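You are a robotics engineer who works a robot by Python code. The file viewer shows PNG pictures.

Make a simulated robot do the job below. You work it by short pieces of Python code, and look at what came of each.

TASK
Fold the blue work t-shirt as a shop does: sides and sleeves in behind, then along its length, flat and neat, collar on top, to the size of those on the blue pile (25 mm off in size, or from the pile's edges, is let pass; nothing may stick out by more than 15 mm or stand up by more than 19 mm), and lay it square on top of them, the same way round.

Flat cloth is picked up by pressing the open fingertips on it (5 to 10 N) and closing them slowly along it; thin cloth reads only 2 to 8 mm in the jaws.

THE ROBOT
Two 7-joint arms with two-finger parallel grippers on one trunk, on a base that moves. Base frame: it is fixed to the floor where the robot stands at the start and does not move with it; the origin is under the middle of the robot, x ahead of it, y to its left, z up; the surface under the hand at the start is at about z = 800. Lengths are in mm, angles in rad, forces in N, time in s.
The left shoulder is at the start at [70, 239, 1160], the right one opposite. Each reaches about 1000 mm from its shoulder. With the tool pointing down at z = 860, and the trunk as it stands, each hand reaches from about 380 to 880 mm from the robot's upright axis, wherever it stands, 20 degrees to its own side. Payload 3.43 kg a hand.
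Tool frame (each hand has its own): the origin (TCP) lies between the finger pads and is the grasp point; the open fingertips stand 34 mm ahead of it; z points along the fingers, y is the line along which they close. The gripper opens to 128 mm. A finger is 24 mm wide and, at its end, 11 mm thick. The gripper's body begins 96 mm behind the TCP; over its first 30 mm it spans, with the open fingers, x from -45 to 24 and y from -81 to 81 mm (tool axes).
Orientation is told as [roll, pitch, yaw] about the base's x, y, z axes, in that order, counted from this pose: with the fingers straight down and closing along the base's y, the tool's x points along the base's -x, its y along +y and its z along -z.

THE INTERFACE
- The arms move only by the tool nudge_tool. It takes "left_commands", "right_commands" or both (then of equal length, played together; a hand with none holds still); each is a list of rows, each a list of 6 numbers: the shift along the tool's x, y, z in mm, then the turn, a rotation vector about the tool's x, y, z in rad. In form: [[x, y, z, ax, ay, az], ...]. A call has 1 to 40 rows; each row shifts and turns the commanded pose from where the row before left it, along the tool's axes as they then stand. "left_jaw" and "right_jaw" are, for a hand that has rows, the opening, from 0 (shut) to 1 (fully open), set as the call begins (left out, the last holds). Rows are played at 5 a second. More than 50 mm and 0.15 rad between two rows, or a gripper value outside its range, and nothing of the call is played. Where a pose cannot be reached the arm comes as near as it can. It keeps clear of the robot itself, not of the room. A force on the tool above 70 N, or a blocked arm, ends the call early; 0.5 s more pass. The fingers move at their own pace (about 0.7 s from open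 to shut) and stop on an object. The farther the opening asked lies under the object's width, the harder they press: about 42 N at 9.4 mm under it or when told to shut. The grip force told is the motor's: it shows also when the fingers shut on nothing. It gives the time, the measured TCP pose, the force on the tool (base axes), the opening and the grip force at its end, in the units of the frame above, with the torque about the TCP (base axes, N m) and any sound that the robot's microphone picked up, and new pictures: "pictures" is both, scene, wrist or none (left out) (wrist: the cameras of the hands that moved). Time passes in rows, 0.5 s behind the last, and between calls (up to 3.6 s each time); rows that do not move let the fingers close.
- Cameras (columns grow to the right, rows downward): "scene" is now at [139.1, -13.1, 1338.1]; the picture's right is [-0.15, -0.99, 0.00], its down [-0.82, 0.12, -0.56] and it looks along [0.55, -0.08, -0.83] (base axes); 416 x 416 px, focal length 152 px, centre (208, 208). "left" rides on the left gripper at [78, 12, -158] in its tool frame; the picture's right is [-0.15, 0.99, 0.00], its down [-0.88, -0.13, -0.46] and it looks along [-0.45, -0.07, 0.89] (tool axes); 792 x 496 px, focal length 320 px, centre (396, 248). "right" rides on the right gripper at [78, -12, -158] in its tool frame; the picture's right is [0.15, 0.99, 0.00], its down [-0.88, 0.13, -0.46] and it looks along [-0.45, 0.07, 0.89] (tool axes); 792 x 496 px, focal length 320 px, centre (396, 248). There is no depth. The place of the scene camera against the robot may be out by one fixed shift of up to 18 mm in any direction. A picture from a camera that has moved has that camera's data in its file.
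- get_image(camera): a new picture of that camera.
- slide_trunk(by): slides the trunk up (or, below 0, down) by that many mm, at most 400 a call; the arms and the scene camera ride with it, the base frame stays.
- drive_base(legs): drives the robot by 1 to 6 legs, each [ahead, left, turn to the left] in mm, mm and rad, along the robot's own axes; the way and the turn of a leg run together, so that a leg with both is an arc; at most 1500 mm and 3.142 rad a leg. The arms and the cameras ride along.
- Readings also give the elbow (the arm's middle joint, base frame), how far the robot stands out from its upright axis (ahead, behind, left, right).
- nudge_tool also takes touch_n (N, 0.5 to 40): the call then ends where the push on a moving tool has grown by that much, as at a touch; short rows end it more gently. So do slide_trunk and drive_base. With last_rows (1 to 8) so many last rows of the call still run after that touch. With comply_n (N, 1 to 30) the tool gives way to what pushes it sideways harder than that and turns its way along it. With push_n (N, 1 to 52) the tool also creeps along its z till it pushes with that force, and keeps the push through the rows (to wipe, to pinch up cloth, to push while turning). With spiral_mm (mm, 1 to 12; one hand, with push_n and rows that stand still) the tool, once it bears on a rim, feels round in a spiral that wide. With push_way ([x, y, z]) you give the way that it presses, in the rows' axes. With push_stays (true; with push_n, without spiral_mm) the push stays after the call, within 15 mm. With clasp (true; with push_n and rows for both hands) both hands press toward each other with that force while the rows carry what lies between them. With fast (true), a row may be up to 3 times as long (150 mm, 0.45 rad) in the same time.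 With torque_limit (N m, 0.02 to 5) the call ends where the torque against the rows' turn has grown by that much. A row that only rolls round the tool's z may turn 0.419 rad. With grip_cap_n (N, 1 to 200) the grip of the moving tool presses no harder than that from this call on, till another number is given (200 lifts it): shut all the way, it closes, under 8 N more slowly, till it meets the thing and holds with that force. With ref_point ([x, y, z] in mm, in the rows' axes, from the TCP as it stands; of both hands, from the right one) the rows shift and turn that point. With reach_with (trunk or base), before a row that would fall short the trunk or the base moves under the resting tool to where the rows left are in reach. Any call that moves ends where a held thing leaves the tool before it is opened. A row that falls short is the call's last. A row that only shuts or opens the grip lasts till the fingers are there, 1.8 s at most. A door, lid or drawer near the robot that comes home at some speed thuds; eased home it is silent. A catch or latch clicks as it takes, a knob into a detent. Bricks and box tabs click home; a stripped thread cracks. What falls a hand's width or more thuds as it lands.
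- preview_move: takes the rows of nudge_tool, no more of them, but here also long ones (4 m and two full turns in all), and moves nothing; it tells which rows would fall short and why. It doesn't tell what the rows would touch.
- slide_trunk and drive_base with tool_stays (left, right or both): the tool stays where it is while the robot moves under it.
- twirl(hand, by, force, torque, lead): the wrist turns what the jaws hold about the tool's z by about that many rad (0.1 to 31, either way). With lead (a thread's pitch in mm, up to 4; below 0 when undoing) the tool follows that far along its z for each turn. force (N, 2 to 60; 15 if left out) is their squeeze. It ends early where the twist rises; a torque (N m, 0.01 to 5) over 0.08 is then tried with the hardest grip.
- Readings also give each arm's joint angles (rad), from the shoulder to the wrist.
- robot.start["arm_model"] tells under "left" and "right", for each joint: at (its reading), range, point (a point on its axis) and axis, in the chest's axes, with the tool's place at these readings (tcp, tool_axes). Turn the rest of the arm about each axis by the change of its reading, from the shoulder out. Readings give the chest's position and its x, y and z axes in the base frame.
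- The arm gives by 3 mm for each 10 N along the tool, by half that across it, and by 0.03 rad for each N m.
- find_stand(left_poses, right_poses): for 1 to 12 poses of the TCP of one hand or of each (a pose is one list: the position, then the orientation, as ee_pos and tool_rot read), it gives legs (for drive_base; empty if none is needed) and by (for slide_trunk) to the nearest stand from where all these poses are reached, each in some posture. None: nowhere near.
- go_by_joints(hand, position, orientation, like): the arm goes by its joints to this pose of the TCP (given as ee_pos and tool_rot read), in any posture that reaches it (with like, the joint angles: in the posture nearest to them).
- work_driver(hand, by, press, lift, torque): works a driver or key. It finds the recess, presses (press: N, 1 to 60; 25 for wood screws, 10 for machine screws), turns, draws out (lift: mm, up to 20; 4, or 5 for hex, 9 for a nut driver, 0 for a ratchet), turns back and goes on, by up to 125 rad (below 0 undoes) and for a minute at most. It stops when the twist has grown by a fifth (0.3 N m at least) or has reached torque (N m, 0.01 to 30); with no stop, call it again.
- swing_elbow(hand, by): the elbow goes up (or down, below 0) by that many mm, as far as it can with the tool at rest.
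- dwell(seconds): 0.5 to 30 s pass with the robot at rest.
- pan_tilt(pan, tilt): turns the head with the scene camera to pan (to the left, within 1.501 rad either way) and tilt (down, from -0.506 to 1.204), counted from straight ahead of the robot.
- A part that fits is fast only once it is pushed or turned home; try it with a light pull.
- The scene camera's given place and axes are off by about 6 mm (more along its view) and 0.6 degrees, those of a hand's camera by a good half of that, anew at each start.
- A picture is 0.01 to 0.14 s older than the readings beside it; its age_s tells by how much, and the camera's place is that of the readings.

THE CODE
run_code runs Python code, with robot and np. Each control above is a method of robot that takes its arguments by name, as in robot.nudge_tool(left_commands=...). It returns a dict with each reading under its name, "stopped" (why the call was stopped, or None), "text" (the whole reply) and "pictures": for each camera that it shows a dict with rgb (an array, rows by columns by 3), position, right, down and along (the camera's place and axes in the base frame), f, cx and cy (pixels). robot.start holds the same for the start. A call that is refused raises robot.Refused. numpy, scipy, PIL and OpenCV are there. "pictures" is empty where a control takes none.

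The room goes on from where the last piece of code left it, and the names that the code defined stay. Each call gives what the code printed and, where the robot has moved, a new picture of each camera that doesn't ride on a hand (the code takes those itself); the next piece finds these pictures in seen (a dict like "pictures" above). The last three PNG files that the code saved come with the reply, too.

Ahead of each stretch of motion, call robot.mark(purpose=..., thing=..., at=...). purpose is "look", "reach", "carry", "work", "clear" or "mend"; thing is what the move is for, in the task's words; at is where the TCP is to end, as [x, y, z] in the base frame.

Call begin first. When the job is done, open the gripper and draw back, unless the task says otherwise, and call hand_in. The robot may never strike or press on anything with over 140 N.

Request:
begin()

```text
The code runs in /workdir/runs/start0.
clock: 0.0
left_ee_pos: [647.1, 183.2, 1113.6]
left_tool_rot: [0.0, 0.003, 0.0]
left_contact_force: [0.0, 0.0, 0.0]
left_torque: [0.0, 0.0, 0.0]
left_opening: 128.1
left_grasp_force: 0.1
left_joint angles: [1.941, 0.555, -1.646, 1.503, -1.264, 1.71, -2.183]
left_elbow: [426.0, 438.0, 1295.0]
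right_ee_pos: [442.0, -278.9, 1133.5]
right_tool_rot: [0.0, 0.002, 0.0]
right_contact_force: [0.0, 0.0, 0.0]
right_torque: [0.0, 0.0, 0.0]
right_opening: 128.1
right_grasp_force: 0.1
right_joint angles: [2.166, 0.979, -1.662, 2.161, -1.072, 1.717, -1.936]
right_elbow: [292.0, -577.0, 1306.0]
trunk travel left (down, up): [-640.0, 300.0]
robot x, y, heading: [-3.8, 0.8, -0.001]
stands out: [700.0, 300.0, 510.0, 650.0]
chest position: [4.6, -0.6, 1159.4]
chest axes: [[1.0, 0.0, -0.004], [0.0, 1.0, 0.0006], [0.004, -0.0006, 1.0]]
head pan, tilt: [-0.147, 0.974]
at 0 s; pictures: scene
```

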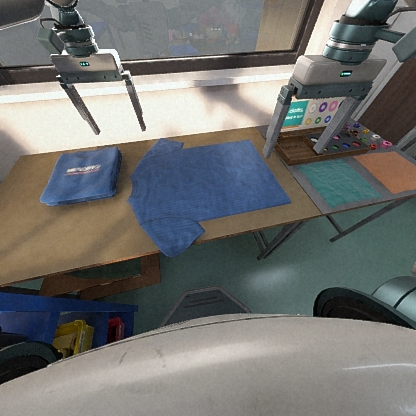

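```python
import numpy as np, cv2
from PIL import Image
print(robot.start.keys())
print(robot.start['text'] if 'text' in robot.start else '')
for k,v in robot.start['pictures'].items():
    print(k,{a:(b if a!='rgb' else b.shape) for a,b in v.items()})
P={}
for c in ['scene','left','right']:
    r=robot.get_image(camera=c)
    print(r['text'])
    P[c]=r['pictures'][c]
    print({a:(b if a!='rgb' else b.shape) for a,b in P[c].items()})
Image.fromarray(P['scene']['rgb']).resize((1248,1248),Image.LANCZOS).save('s.png')
Image.fromarray(P['left']['rgb']).resize((1584,992),Image.LANCZOS).save('l.png')
Image.fromarray(P['right']['rgb']).resize((1584,992),Image.LANCZOS).save('r.png')
print(robot.start['arm_model'])
```

```text
dict_keys(['stopped', 'text', 'clock', 'left_ee_pos', 'left_tool_rot', 'left_contact_force', 'left_torque', 'left_opening', 'left_grasp_force', 'left_joint angles', 'left_elbow', 'right_ee_pos', 'right_tool_rot', 'right_contact_force', 'right_torque', 'right_opening', 'right_grasp_force', 'right_joint angles', 'right_elbow', 'trunk travel left (down, up)', 'robot x, y, heading', 'stands out', 'chest position', 'chest axes', 'head pan, tilt', 'pictures', 'arm_model'])
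clock: 0.0
left_ee_pos: [647.1, 183.2, 1113.6]
left_tool_rot: [0.0, 0.003, 0.0]
left_contact_force: [0.0, 0.0, 0.0]
left_torque: [0.0, 0.0, 0.0]
left_opening: 128.1
left_grasp_force: 0.1
left_joint angles: [1.941, 0.555, -1.646, 1.503, -1.264, 1.71, -2.183]
left_elbow: [426.0, 438.0, 1295.0]
right_ee_pos: [442.0, -278.9, 1133.5]
right_tool_rot: [0.0, 0.002, 0.0]
right_contact_force: [0.0, 0.0, 0.0]
right_torque: [0.0, 0.0, 0.0]
right_opening: 128.1
right_grasp_force: 0.1
right_joint angles: [2.166, 0.979, -1.662, 2.161, -1.072, 1.717, -1.936]
right_elbow: [292.0, -577.0, 1306.0]
trunk travel left (down, up): [-640.0, 300.0]
robot x, y, heading: [-3.8, 0.8, -0.001]
stands out: [700.0, 300.0, 510.0, 650.0]
chest position: [4.6, -0.6, 1159.4]
chest axes: [[1.0, 0.0, -0.004], [0.0, 1.0, 0.0006], [0.004, -0.0006, 1.0]]
head pan, tilt: [-0.147, 0.974]
scene {'position': array([ 139.1,  -13.1, 1338.1]), 'right': array([-0.1453, -0.9894,  0.    ]), 'down': array([-0.8203,  0.1204, -0.5591]), 'along': array([ 0.5532, -0.0813, -0.8291]), 'f': 152.5, 'cx': 208.0, 'cy': 208.0, 'age_s': 0.079, 'rgb': (416, 416, 3)}
right {'position': array([ 365.2, -289.5, 1291.3]), 'right': array([-0.1462,  0.9893,  0.0012]), 'down': array([0.8811, 0.1296, 0.4548]), 'along': array([ 0.4497,  0.0675, -0.8906]), 'f': 320.2, 'cx': 396.0, 'cy': 248.0, 'age_s': 0.088, 'rgb': (496, 792, 3)}
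left {'position': array([ 569.8,  194.8, 1272.4]), 'right': array([ 0.1455,  0.9893, -0.001 ]), 'down': array([ 0.8823, -0.1293,  0.4526]), 'along': array([ 0.4478, -0.0666, -0.8917]), 'f': 320.2, 'cx': 396.0, 'cy': 248.0, 'age_s': 0.085, 'rgb': (496, 792, 3)}
taken
{'position': array([ 139.1,  -13.1, 1338.1]), 'right': array([-0.1453, -0.9894,  0.    ]), 'down': array([-0.8203,  0.1204, -0.5591]), 'along': array([ 0.5532, -0.0813, -0.8291]), 'f': 152.5, 'cx': 208.0, 'cy': 208.0, 'age_s': 0.079, 'rgb': (416, 416, 3)}
taken
{'position': array([ 569.8,  194.8, 1272.4]), 'right': array([ 0.1455,  0.9893, -0.001 ]), 'down': array([ 0.8823, -0.1293,  0.4526]), 'along': array([ 0.4478, -0.0666, -0.8917]), 'f': 320.2, 'cx': 396.0, 'cy': 248.0, 'age_s': 0.085, 'rgb': (496, 792, 3)}
taken
{'position': array([ 365.2, -289.5, 1291.3]), 'right': array([-0.1462,  0.9893,  0.0012]), 'down': array([0.8811, 0.1296, 0.4548]), 'along': array([ 0.4497,  0.0675, -0.8906]), 'f': 320.2, 'cx': 396.0, 'cy': 248.0, 'age_s': 0.088, 'rgb': (496, 792, 3)}
{'left': {'at': [1.94081, 0.55536, -1.64567, 1.5036, -1.26449, 1.71077, -2.18253], 'range': [[-1.15192, 2.96706], [-0.40143, 2.56563], [-2.56563, 2.56563], [0.03491, 2.51327], [-2.86234, 2.86234], [-2.00713, 2.00713], [-3.00197, 3.00197]], 'point': [[65.4, 163.9, 0.5], [65.4, 240.1, 0.5], [167.1, 307.9, 40.3], [421.1, 438.4, 137.3], [507.0, 370.2, 162.6], [637.2, 184.8, 195.4], [637.5, 184.7, 140.4]], 'axis': [[0.0, -1.0, 0.0006], [-0.3653, 0.0005, 0.9309], [-0.791, -0.5274, -0.3101], [0.3275, 0.0631, -0.9427], [-0.5688, 0.8099, -0.1434], [0.8181, 0.575, 0.0028], [-0.0046, 0.0017, 1.0]], 'slides': [False, False, False, False, False, False, False], 'tcp': [638.3, 184.4, -40.6], 'tool_axes': [[-1.0, -0.0008, -0.0046], [-0.0008, 1.0, -0.0017], [0.0046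, -0.0017, -1.0]]}, 'right': {'at': [2.1656, 0.97878, -1.66173, 2.16159, -1.07163, 1.71828, -1.93609], 'range': [[-1.15192, 2.96706], [-0.40143, 2.56563], [-2.56563, 2.56563], [0.03491, 2.51327], [-2.86234, 2.86234], [-2.00713, 2.00713], [-3.00197, 3.00197]], 'point': [[65.4, -162.6, 0.7], [65.4, -238.8, 0.8], [124.6, -345.4, 41.2], [286.8, -576.1, 148.5], [350.6, -488.9, 180.1], [431.4, -277.5, 214.2], [431.7, -277.5, 159.2]], 'axis': [[0.0, -1.0, 0.0006], [0.5637, -0.0005, -0.826], [0.4609, -0.8296, 0.315], [-0.4991, 0.0512, 0.865], [0.3527, 0.9238, 0.1488], [-0.9339, 0.3576, -0.0066], [0.0069, -0.0005, -1.0]], 'slides': [False, False, False, False, False, False, False], 'tcp': [433.0, -277.6, -21.8], 'tool_axes': [[-1.0, 0.0004, -0.0069], [0.0004, 1.0, -0.0005], [0.0069, -0.0005, -1.0]]}}
at 0 s; pictures: s.png, l.png, r.png
```

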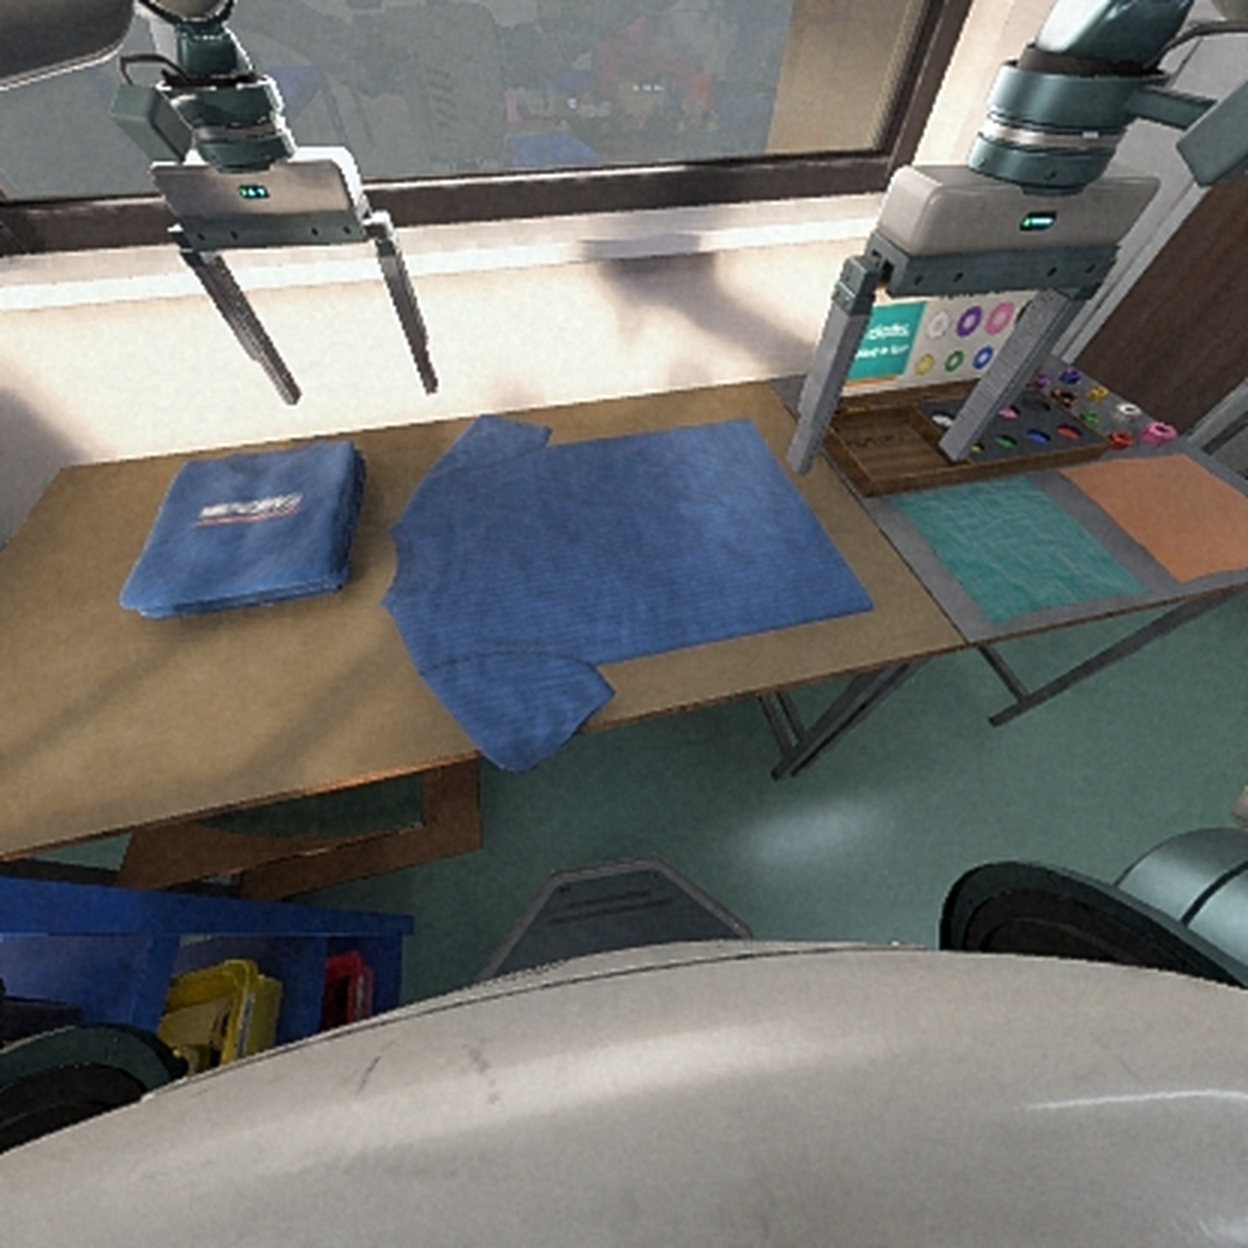

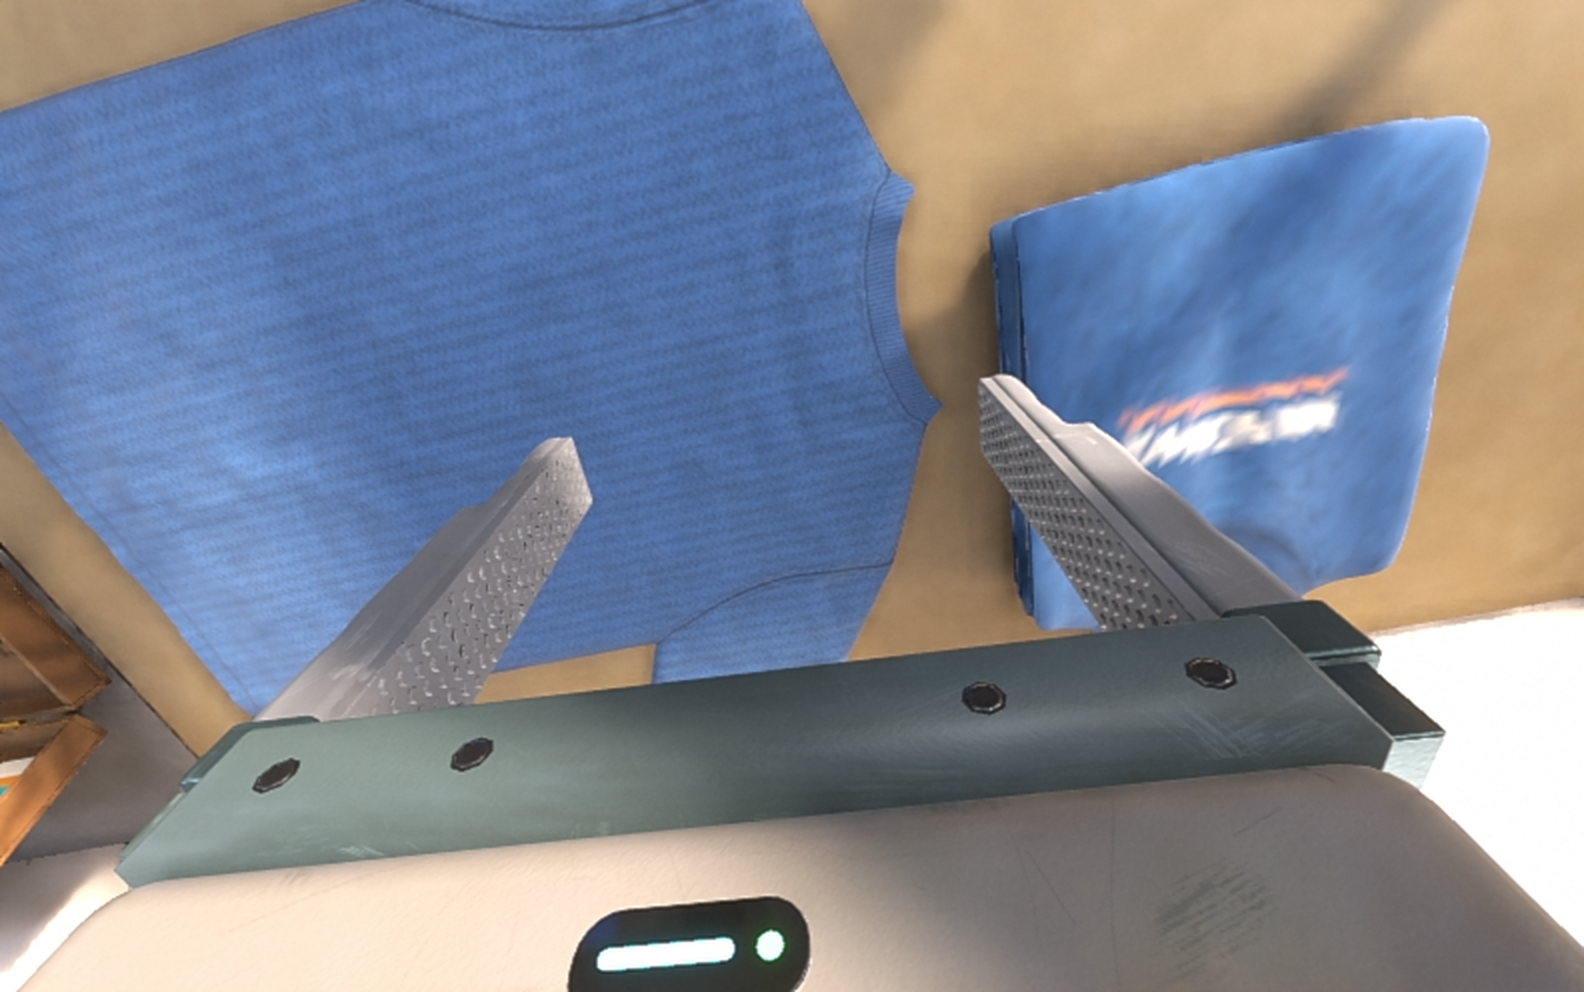

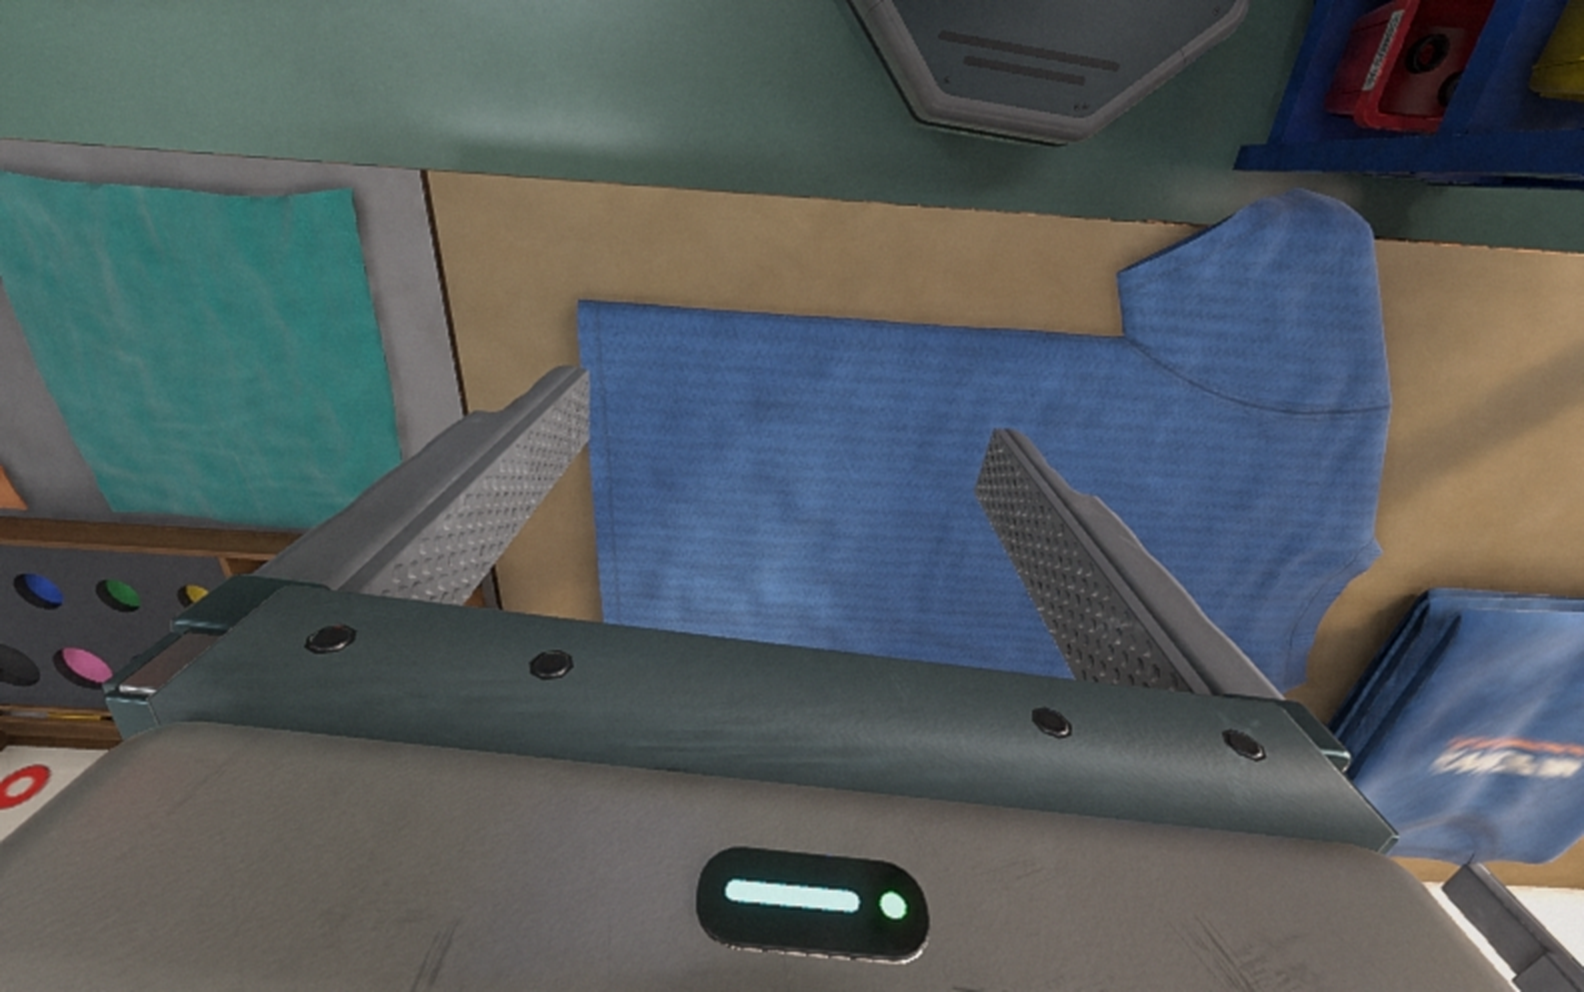

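```python
def proj(p,X):
    X=np.asarray(X,float); d=X-p['position']
    z=d@p['along']
    return np.stack([p['cx']+p['f']*(d@p['right'])/z, p['cy']+p['f']*(d@p['down'])/z],-1), z
def ray(p,u,v):
    d=p['along']+p['right']*(u-p['cx'])/p['f']+p['down']*(v-p['cy'])/p['f']
    return d/np.linalg.norm(d)
def onz(p,u,v,z=800):
    d=ray(p,u,v); t=(z-p['position'][2])/d[2]
    return p['position']+t*d
def tri(obs):
    A=np.zeros((3,3));b=np.zeros(3)
    for p,u,v in obs:
        d=ray(p,u,v);M=np.eye(3)-np.outer(d,d);A+=M;b+=M@p['position']
    X=np.linalg.solve(A,b)
    return X,[np.round(proj(p,X)[0]-[u,v],1) for p,u,v in obs]
def ortho(p,z=800,xr=(250,1100),yr=(-600,750),s=1.0,grid=50,name=None):
    xs=np.arange(xr[1],xr[0],-1/s); ys=np.arange(yr[1],yr[0],-1/s)
    Y,X=np.meshgrid(ys,xs)
    uv,d=proj(p,np.stack([X,Y,np.full_like(X,z)],-1))
    uv[d<=0]=-10
    im=cv2.remap(p['rgb'],(uv[...,0]-0.5).astype(np.float32),(uv[...,1]-0.5).astype(np.float32),cv2.INTER_CUBIC)
    im=np.ascontiguousarray(im)
    if grid:
        ov=im.copy()
        for x in range(int(np.ceil(xr[0]/grid))*grid,int(xr[1]),grid):
            r=int(round((xr[1]-x)*s)); cv2.line(ov,(0,r),(im.shape[1],r),(255,255,0) if x%100==0 else (255,255,255),1)
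        for y in range(int(np.ceil(yr[0]/grid))*grid,int(yr[1]),grid):
            c=int(round((yr[1]-y)*s)); cv2.line(ov,(c,0),(c,im.shape[0]),(255,255,0) if y%100==0 else (255,255,255),1)
        im=cv2.addWeighted(ov,0.3,im,0.7,0)
        for x in range(int(np.ceil(xr[0]/grid))*grid,int(xr[1]),grid):
            r=int(round((xr[1]-x)*s)); cv2.putText(im,str(x),(2,r-2),0,0.45,(255,0,0),1)
        for y in range(int(np.ceil(yr[0]/grid))*grid,int(yr[1]),grid):
            c=int(round((yr[1]-y)*s))
            if s>=1.5 or y%100==0: cv2.putText(im,str(y),(c+2,12),0,0.45,(255,0,0),1)
    if name: Image.fromarray(im).save(name)
    return im
P0=dict(P)
ortho(P['scene'],name='os.png');ortho(P['left'],name='ol.png');ortho(P['right'],name='or.png')
# collar points
for a,b,c in [((384,601),(913,189),(1382,551)),((389,530),(940,405),None)]:
    obs=[(P['scene'],a[0]/3,a[1]/3),(P['left'],b[0]/2,b[1]/2)]
    if c: obs.append((P['right'],c[0]/2,c[1]/2))
    print(tri(obs))
```

```text
(array([589.1018108 , 274.32078072, 804.20916453]), [array([ 0.2, -0.6]), array([ 1.9, -2.6]), array([-1.7, -0.2])])
(array([745.26212653, 288.36244833, 796.14264981]), [array([ 0.8, -0.4]), array([ 2.4, -1.4])])
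at 0 s; pictures: os.png, ol.png, or.png
```

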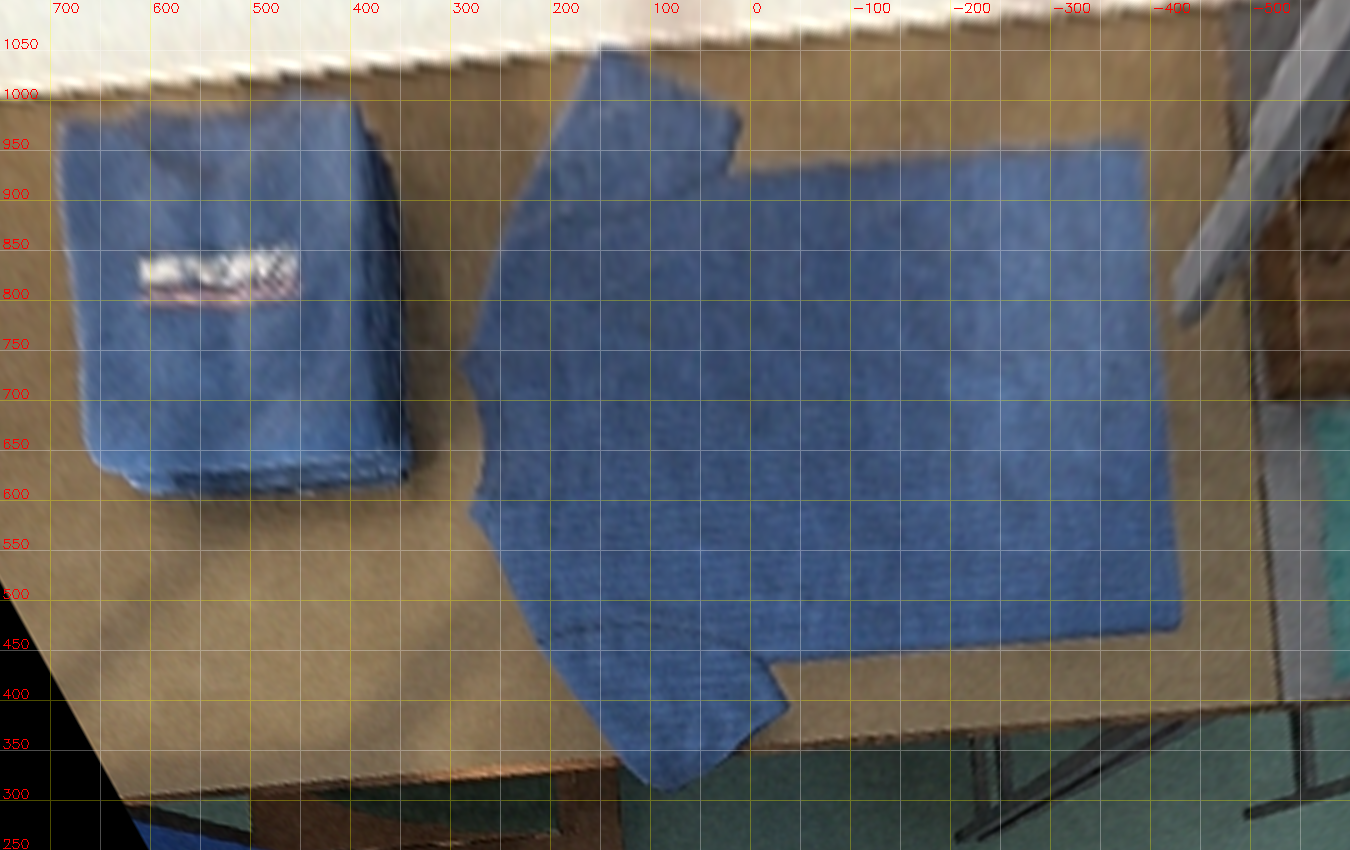

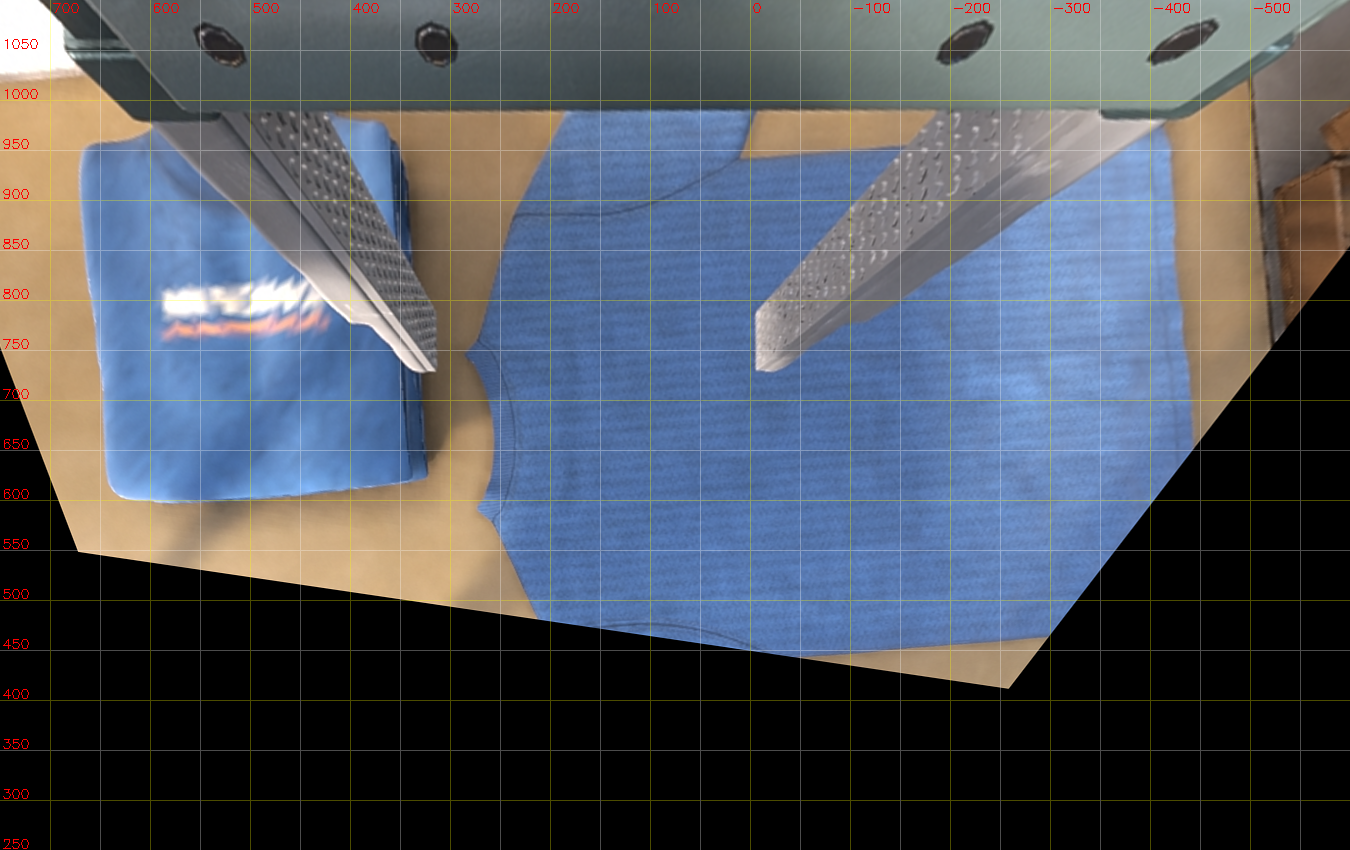

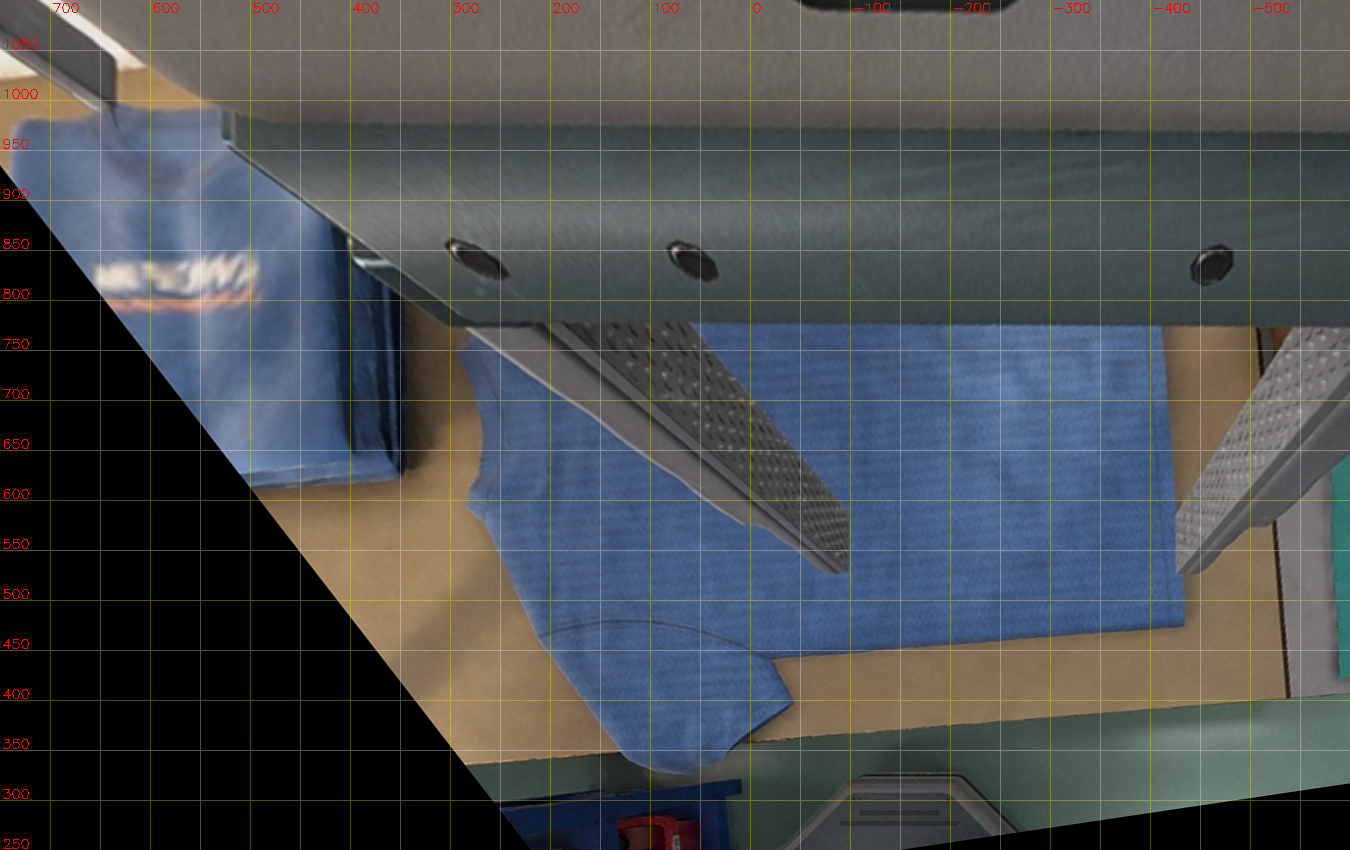

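```python
def crop(p,u0,v0,u1,v1,k=6,name=None,step=10):
    im=cv2.resize(p['rgb'][v0:v1,u0:u1],None,fx=k,fy=k,interpolation=cv2.INTER_CUBIC)
    for u in range((u0//step+1)*step,u1,step):
        cv2.line(im,((u-u0)*k,0),((u-u0)*k,8),(255,0,0),1); 
        if u%(2*step)==0: cv2.putText(im,str(u),((u-u0)*k-12,22),0,0.45,(255,0,0),1)
    for v in range((v0//step+1)*step,v1,step):
        cv2.line(im,(0,(v-v0)*k),(8,(v-v0)*k),(255,0,0),1); cv2.putText(im,str(v),(10,(v-v0)*k+4),0,0.45,(255,0,0),1)
    if name: Image.fromarray(im).save(name)
    return im
S,L,R=P['scene'],P['left'],P['right']
print('cart corner',tri([(S,413/3,918/3),(R,1240/2,168/2)]))
print('cart corner2',tri([(S,413/3,933/3),(R,1243/2,146/2)]))
print('base',tri([(S,655/3,855/3),(R,915/2,122/2)]),tri([(S,555/3,872/3),(R,1070/2,145/2)]))
print('pile NR top',tri([(L,1016/2,218/2),(R,1462/2,612/2)]))
print('pile NR bot',tri([(L,990/2,232/2),(R,1428/2,592/2)]))
print('logo',tri([(L,1120/2,420/2),(R,1448/2,742/2),(S,303/3,512/3)]))
print('logo2',tri([(L,1348/2,376/2),(S,193/3,524/3)]))
# average several pictures for less grain
def avg(c,n=8):
    ps=[robot.get_image(camera=c)['pictures'][c] for i in range(n)]
    p=dict(ps[-1]); p['rgb']=np.mean([q['rgb'].astype(float) for q in ps],0).round().astype(np.uint8); return p
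S=avg('scene');L=avg('left');R=avg('right')
crop(S,20,130,150,220,10,'a.png');crop(L,470,40,770,340,4,'b.png');crop(R,640,270,792,450,7,'c.png')
```

```text
cart corner (array([245.09183734, 489.30993613,  25.24409942]), [array([-0.3, -0.5]), array([-0.4, -1.1])])
cart corner2 (array([212.75275651, 489.48069544,  11.09315246]), [array([-0.1, -0.1]), array([-0.1, -0.3])])
base (array([ 275.30428702, -108.31044923,  149.60093119]), [array([0.3, 0.3]), array([0.4, 0.8])]) (array([271.56558929, 122.10691378, 189.87441089]), [array([-0., -0.]), array([-0. , -0.1])])
pile NR top (array([614.38923695, 324.79469288, 850.99375068]), [array([ 0.1, -0.1]), array([-0.1,  0. ])])
pile NR bot (array([618.88813765, 318.56894604, 822.97066732]), [array([ 1.5, -4. ]), array([-2.5,  2. ])])
logo (array([755.08310364, 402.58998527, 847.81444636]), [array([ 2.6, -1.7]), array([-2.5, -2.9]), array([-0. , -1.4])])
logo2 (array([750.1705979 , 561.49827272, 840.06170865]), [array([ 4.2, -0.8]), array([1.3, 0.1])])
at 0 s; pictures: a.png, b.png, c.png
```

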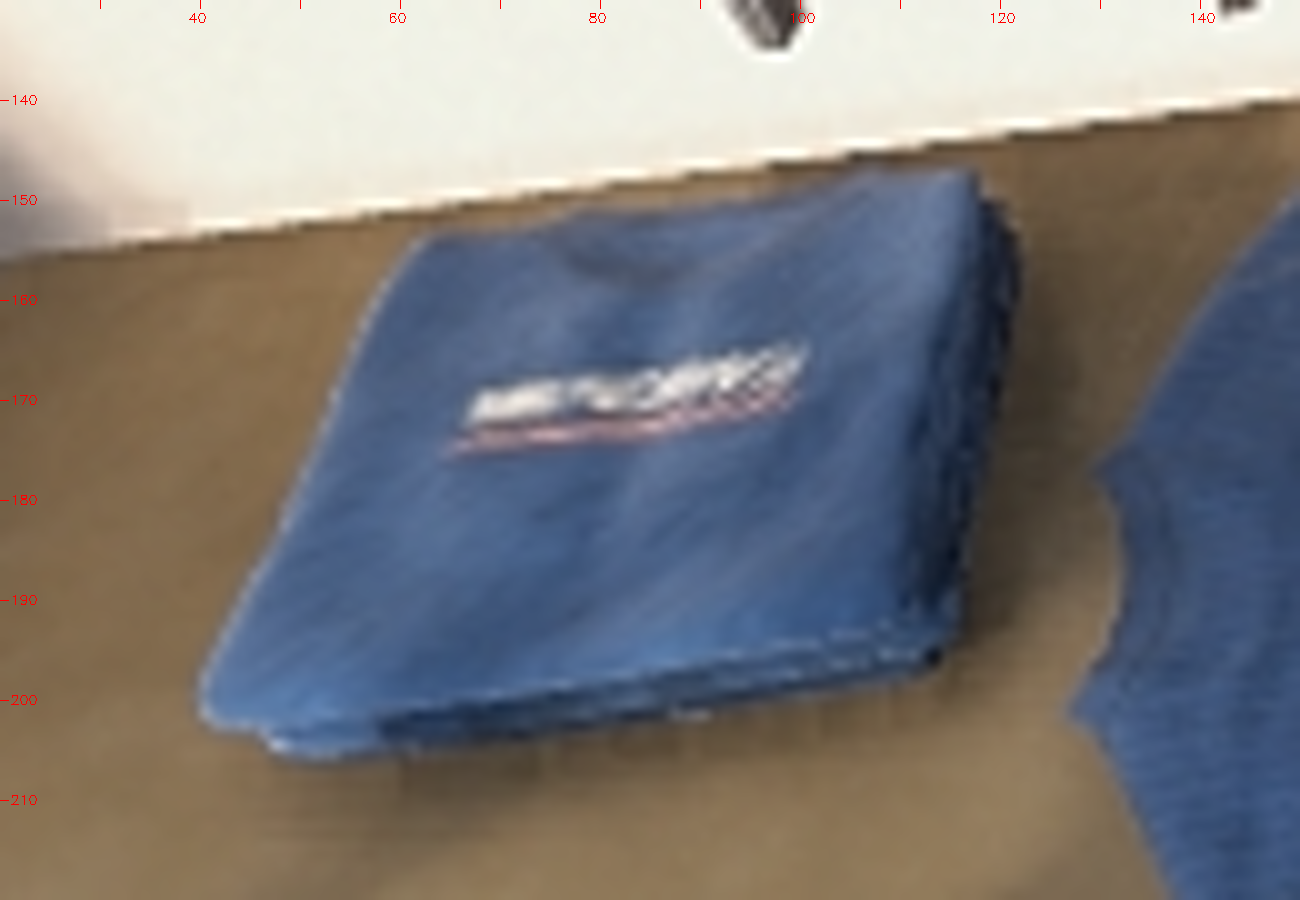

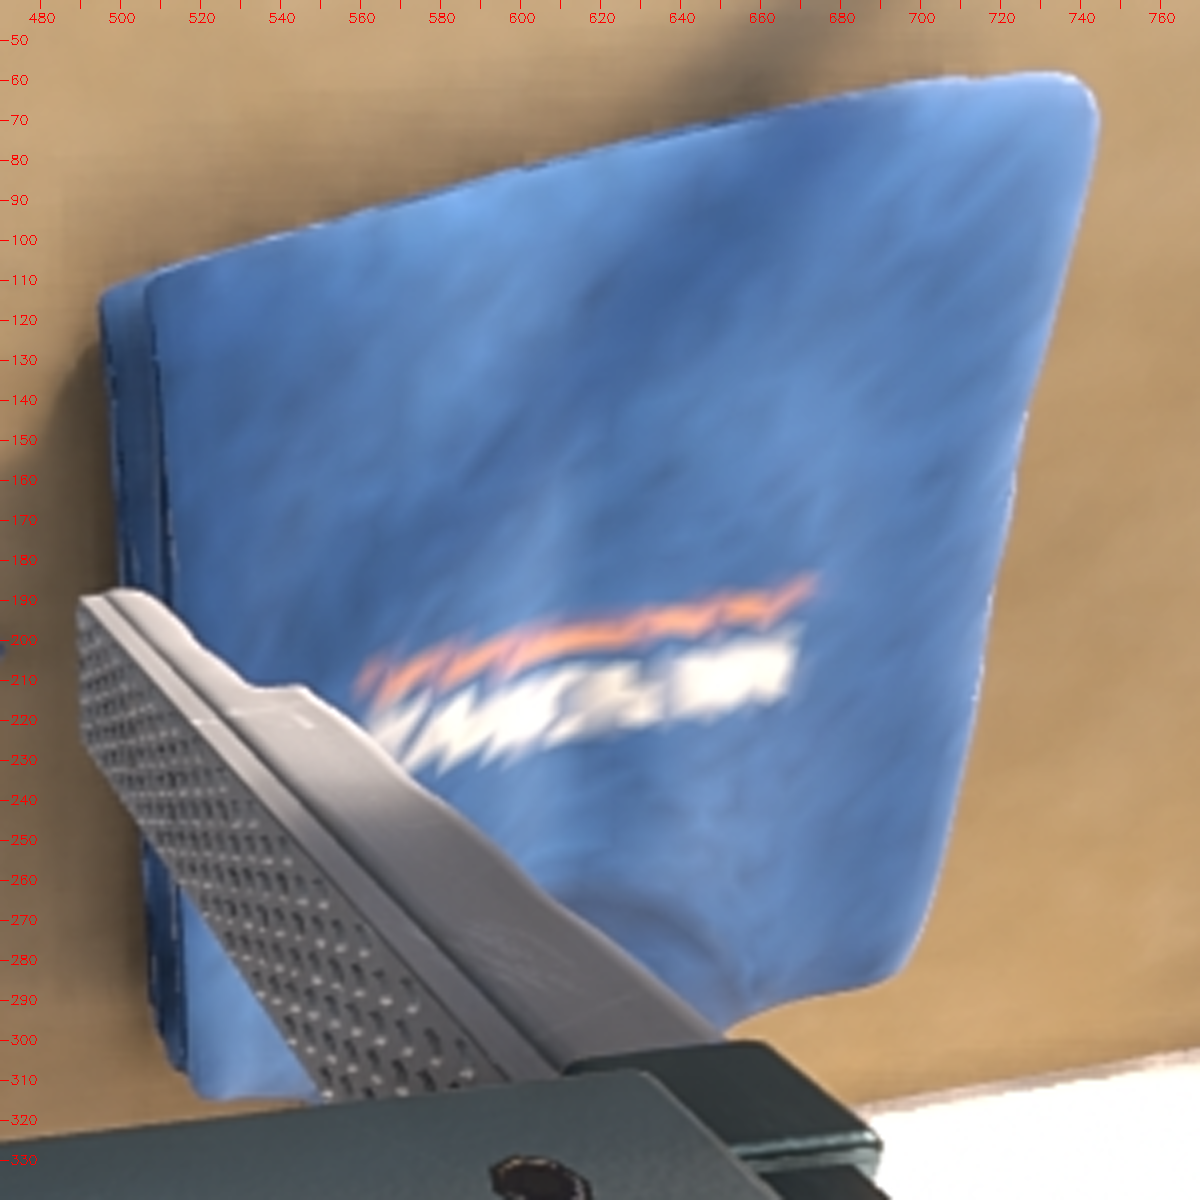

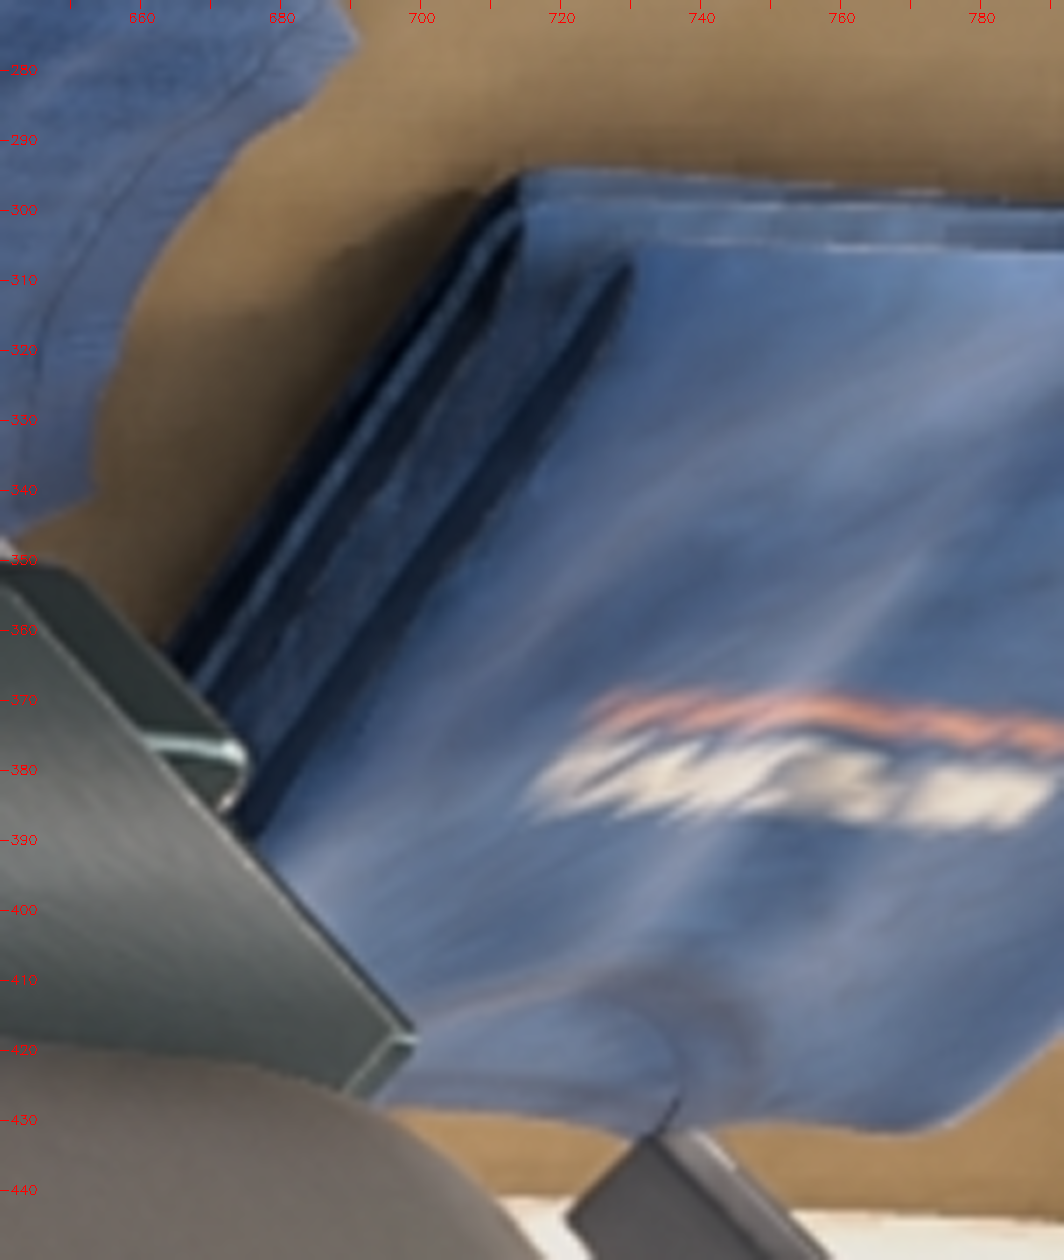

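```python
S0,L0,R0=S,L,R
robot.mark(purpose="look",thing="blue pile and the rack beside the robot",at=[647,183,1114])
r=robot.pan_tilt(pan=0.85,tilt=0.8)
print(r['text'])
S1=avg('scene',6)
Image.fromarray(S1['rgb']).resize((1248,1248),Image.LANCZOS).save('s.png')
ortho(S1,z=848,xr=(500,1050),yr=(200,750),s=2,name='a.png')
ortho(L0,z=848,xr=(500,1050),yr=(200,750),s=2,name='b.png');
```

```text
clock: 1.7
left_ee_pos: [647.3, 183.0, 1113.7]
left_tool_rot: [0.0, 0.005, 0.002]
left_contact_force: [-0.4, -0.1, 0.1]
left_torque: [0.03, -0.08, 0.0]
left_opening: 128.1
left_grasp_force: 0.0
left_joint angles: [1.941, 0.555, -1.646, 1.501, -1.264, 1.712, -2.183]
left_elbow: [427.0, 437.0, 1295.0]
right_ee_pos: [442.0, -278.7, 1133.5]
right_tool_rot: [0.002, 0.002, 0.0]
right_contact_force: [-0.1, -0.2, -0.2]
right_torque: [0.05, -0.02, 0.0]
right_opening: 128.1
right_grasp_force: 0.1
right_joint angles: [2.166, 0.979, -1.662, 2.161, -1.072, 1.719, -1.936]
right_elbow: [292.0, -577.0, 1306.0]
trunk travel left (down, up): [-640.0, 300.0]
robot x, y, heading: [-3.8, 0.8, -0.001]
stands out: [700.0, 300.0, 510.0, 650.0]
chest position: [4.6, -0.6, 1159.4]
chest axes: [[1.0, 0.0, -0.004], [0.0, 1.0, 0.0006], [0.004, -0.0006, 1.0]]
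head pan, tilt: [0.848, 0.801]
at 2 s; pictures: scene, s.png, a.png, b.png
```

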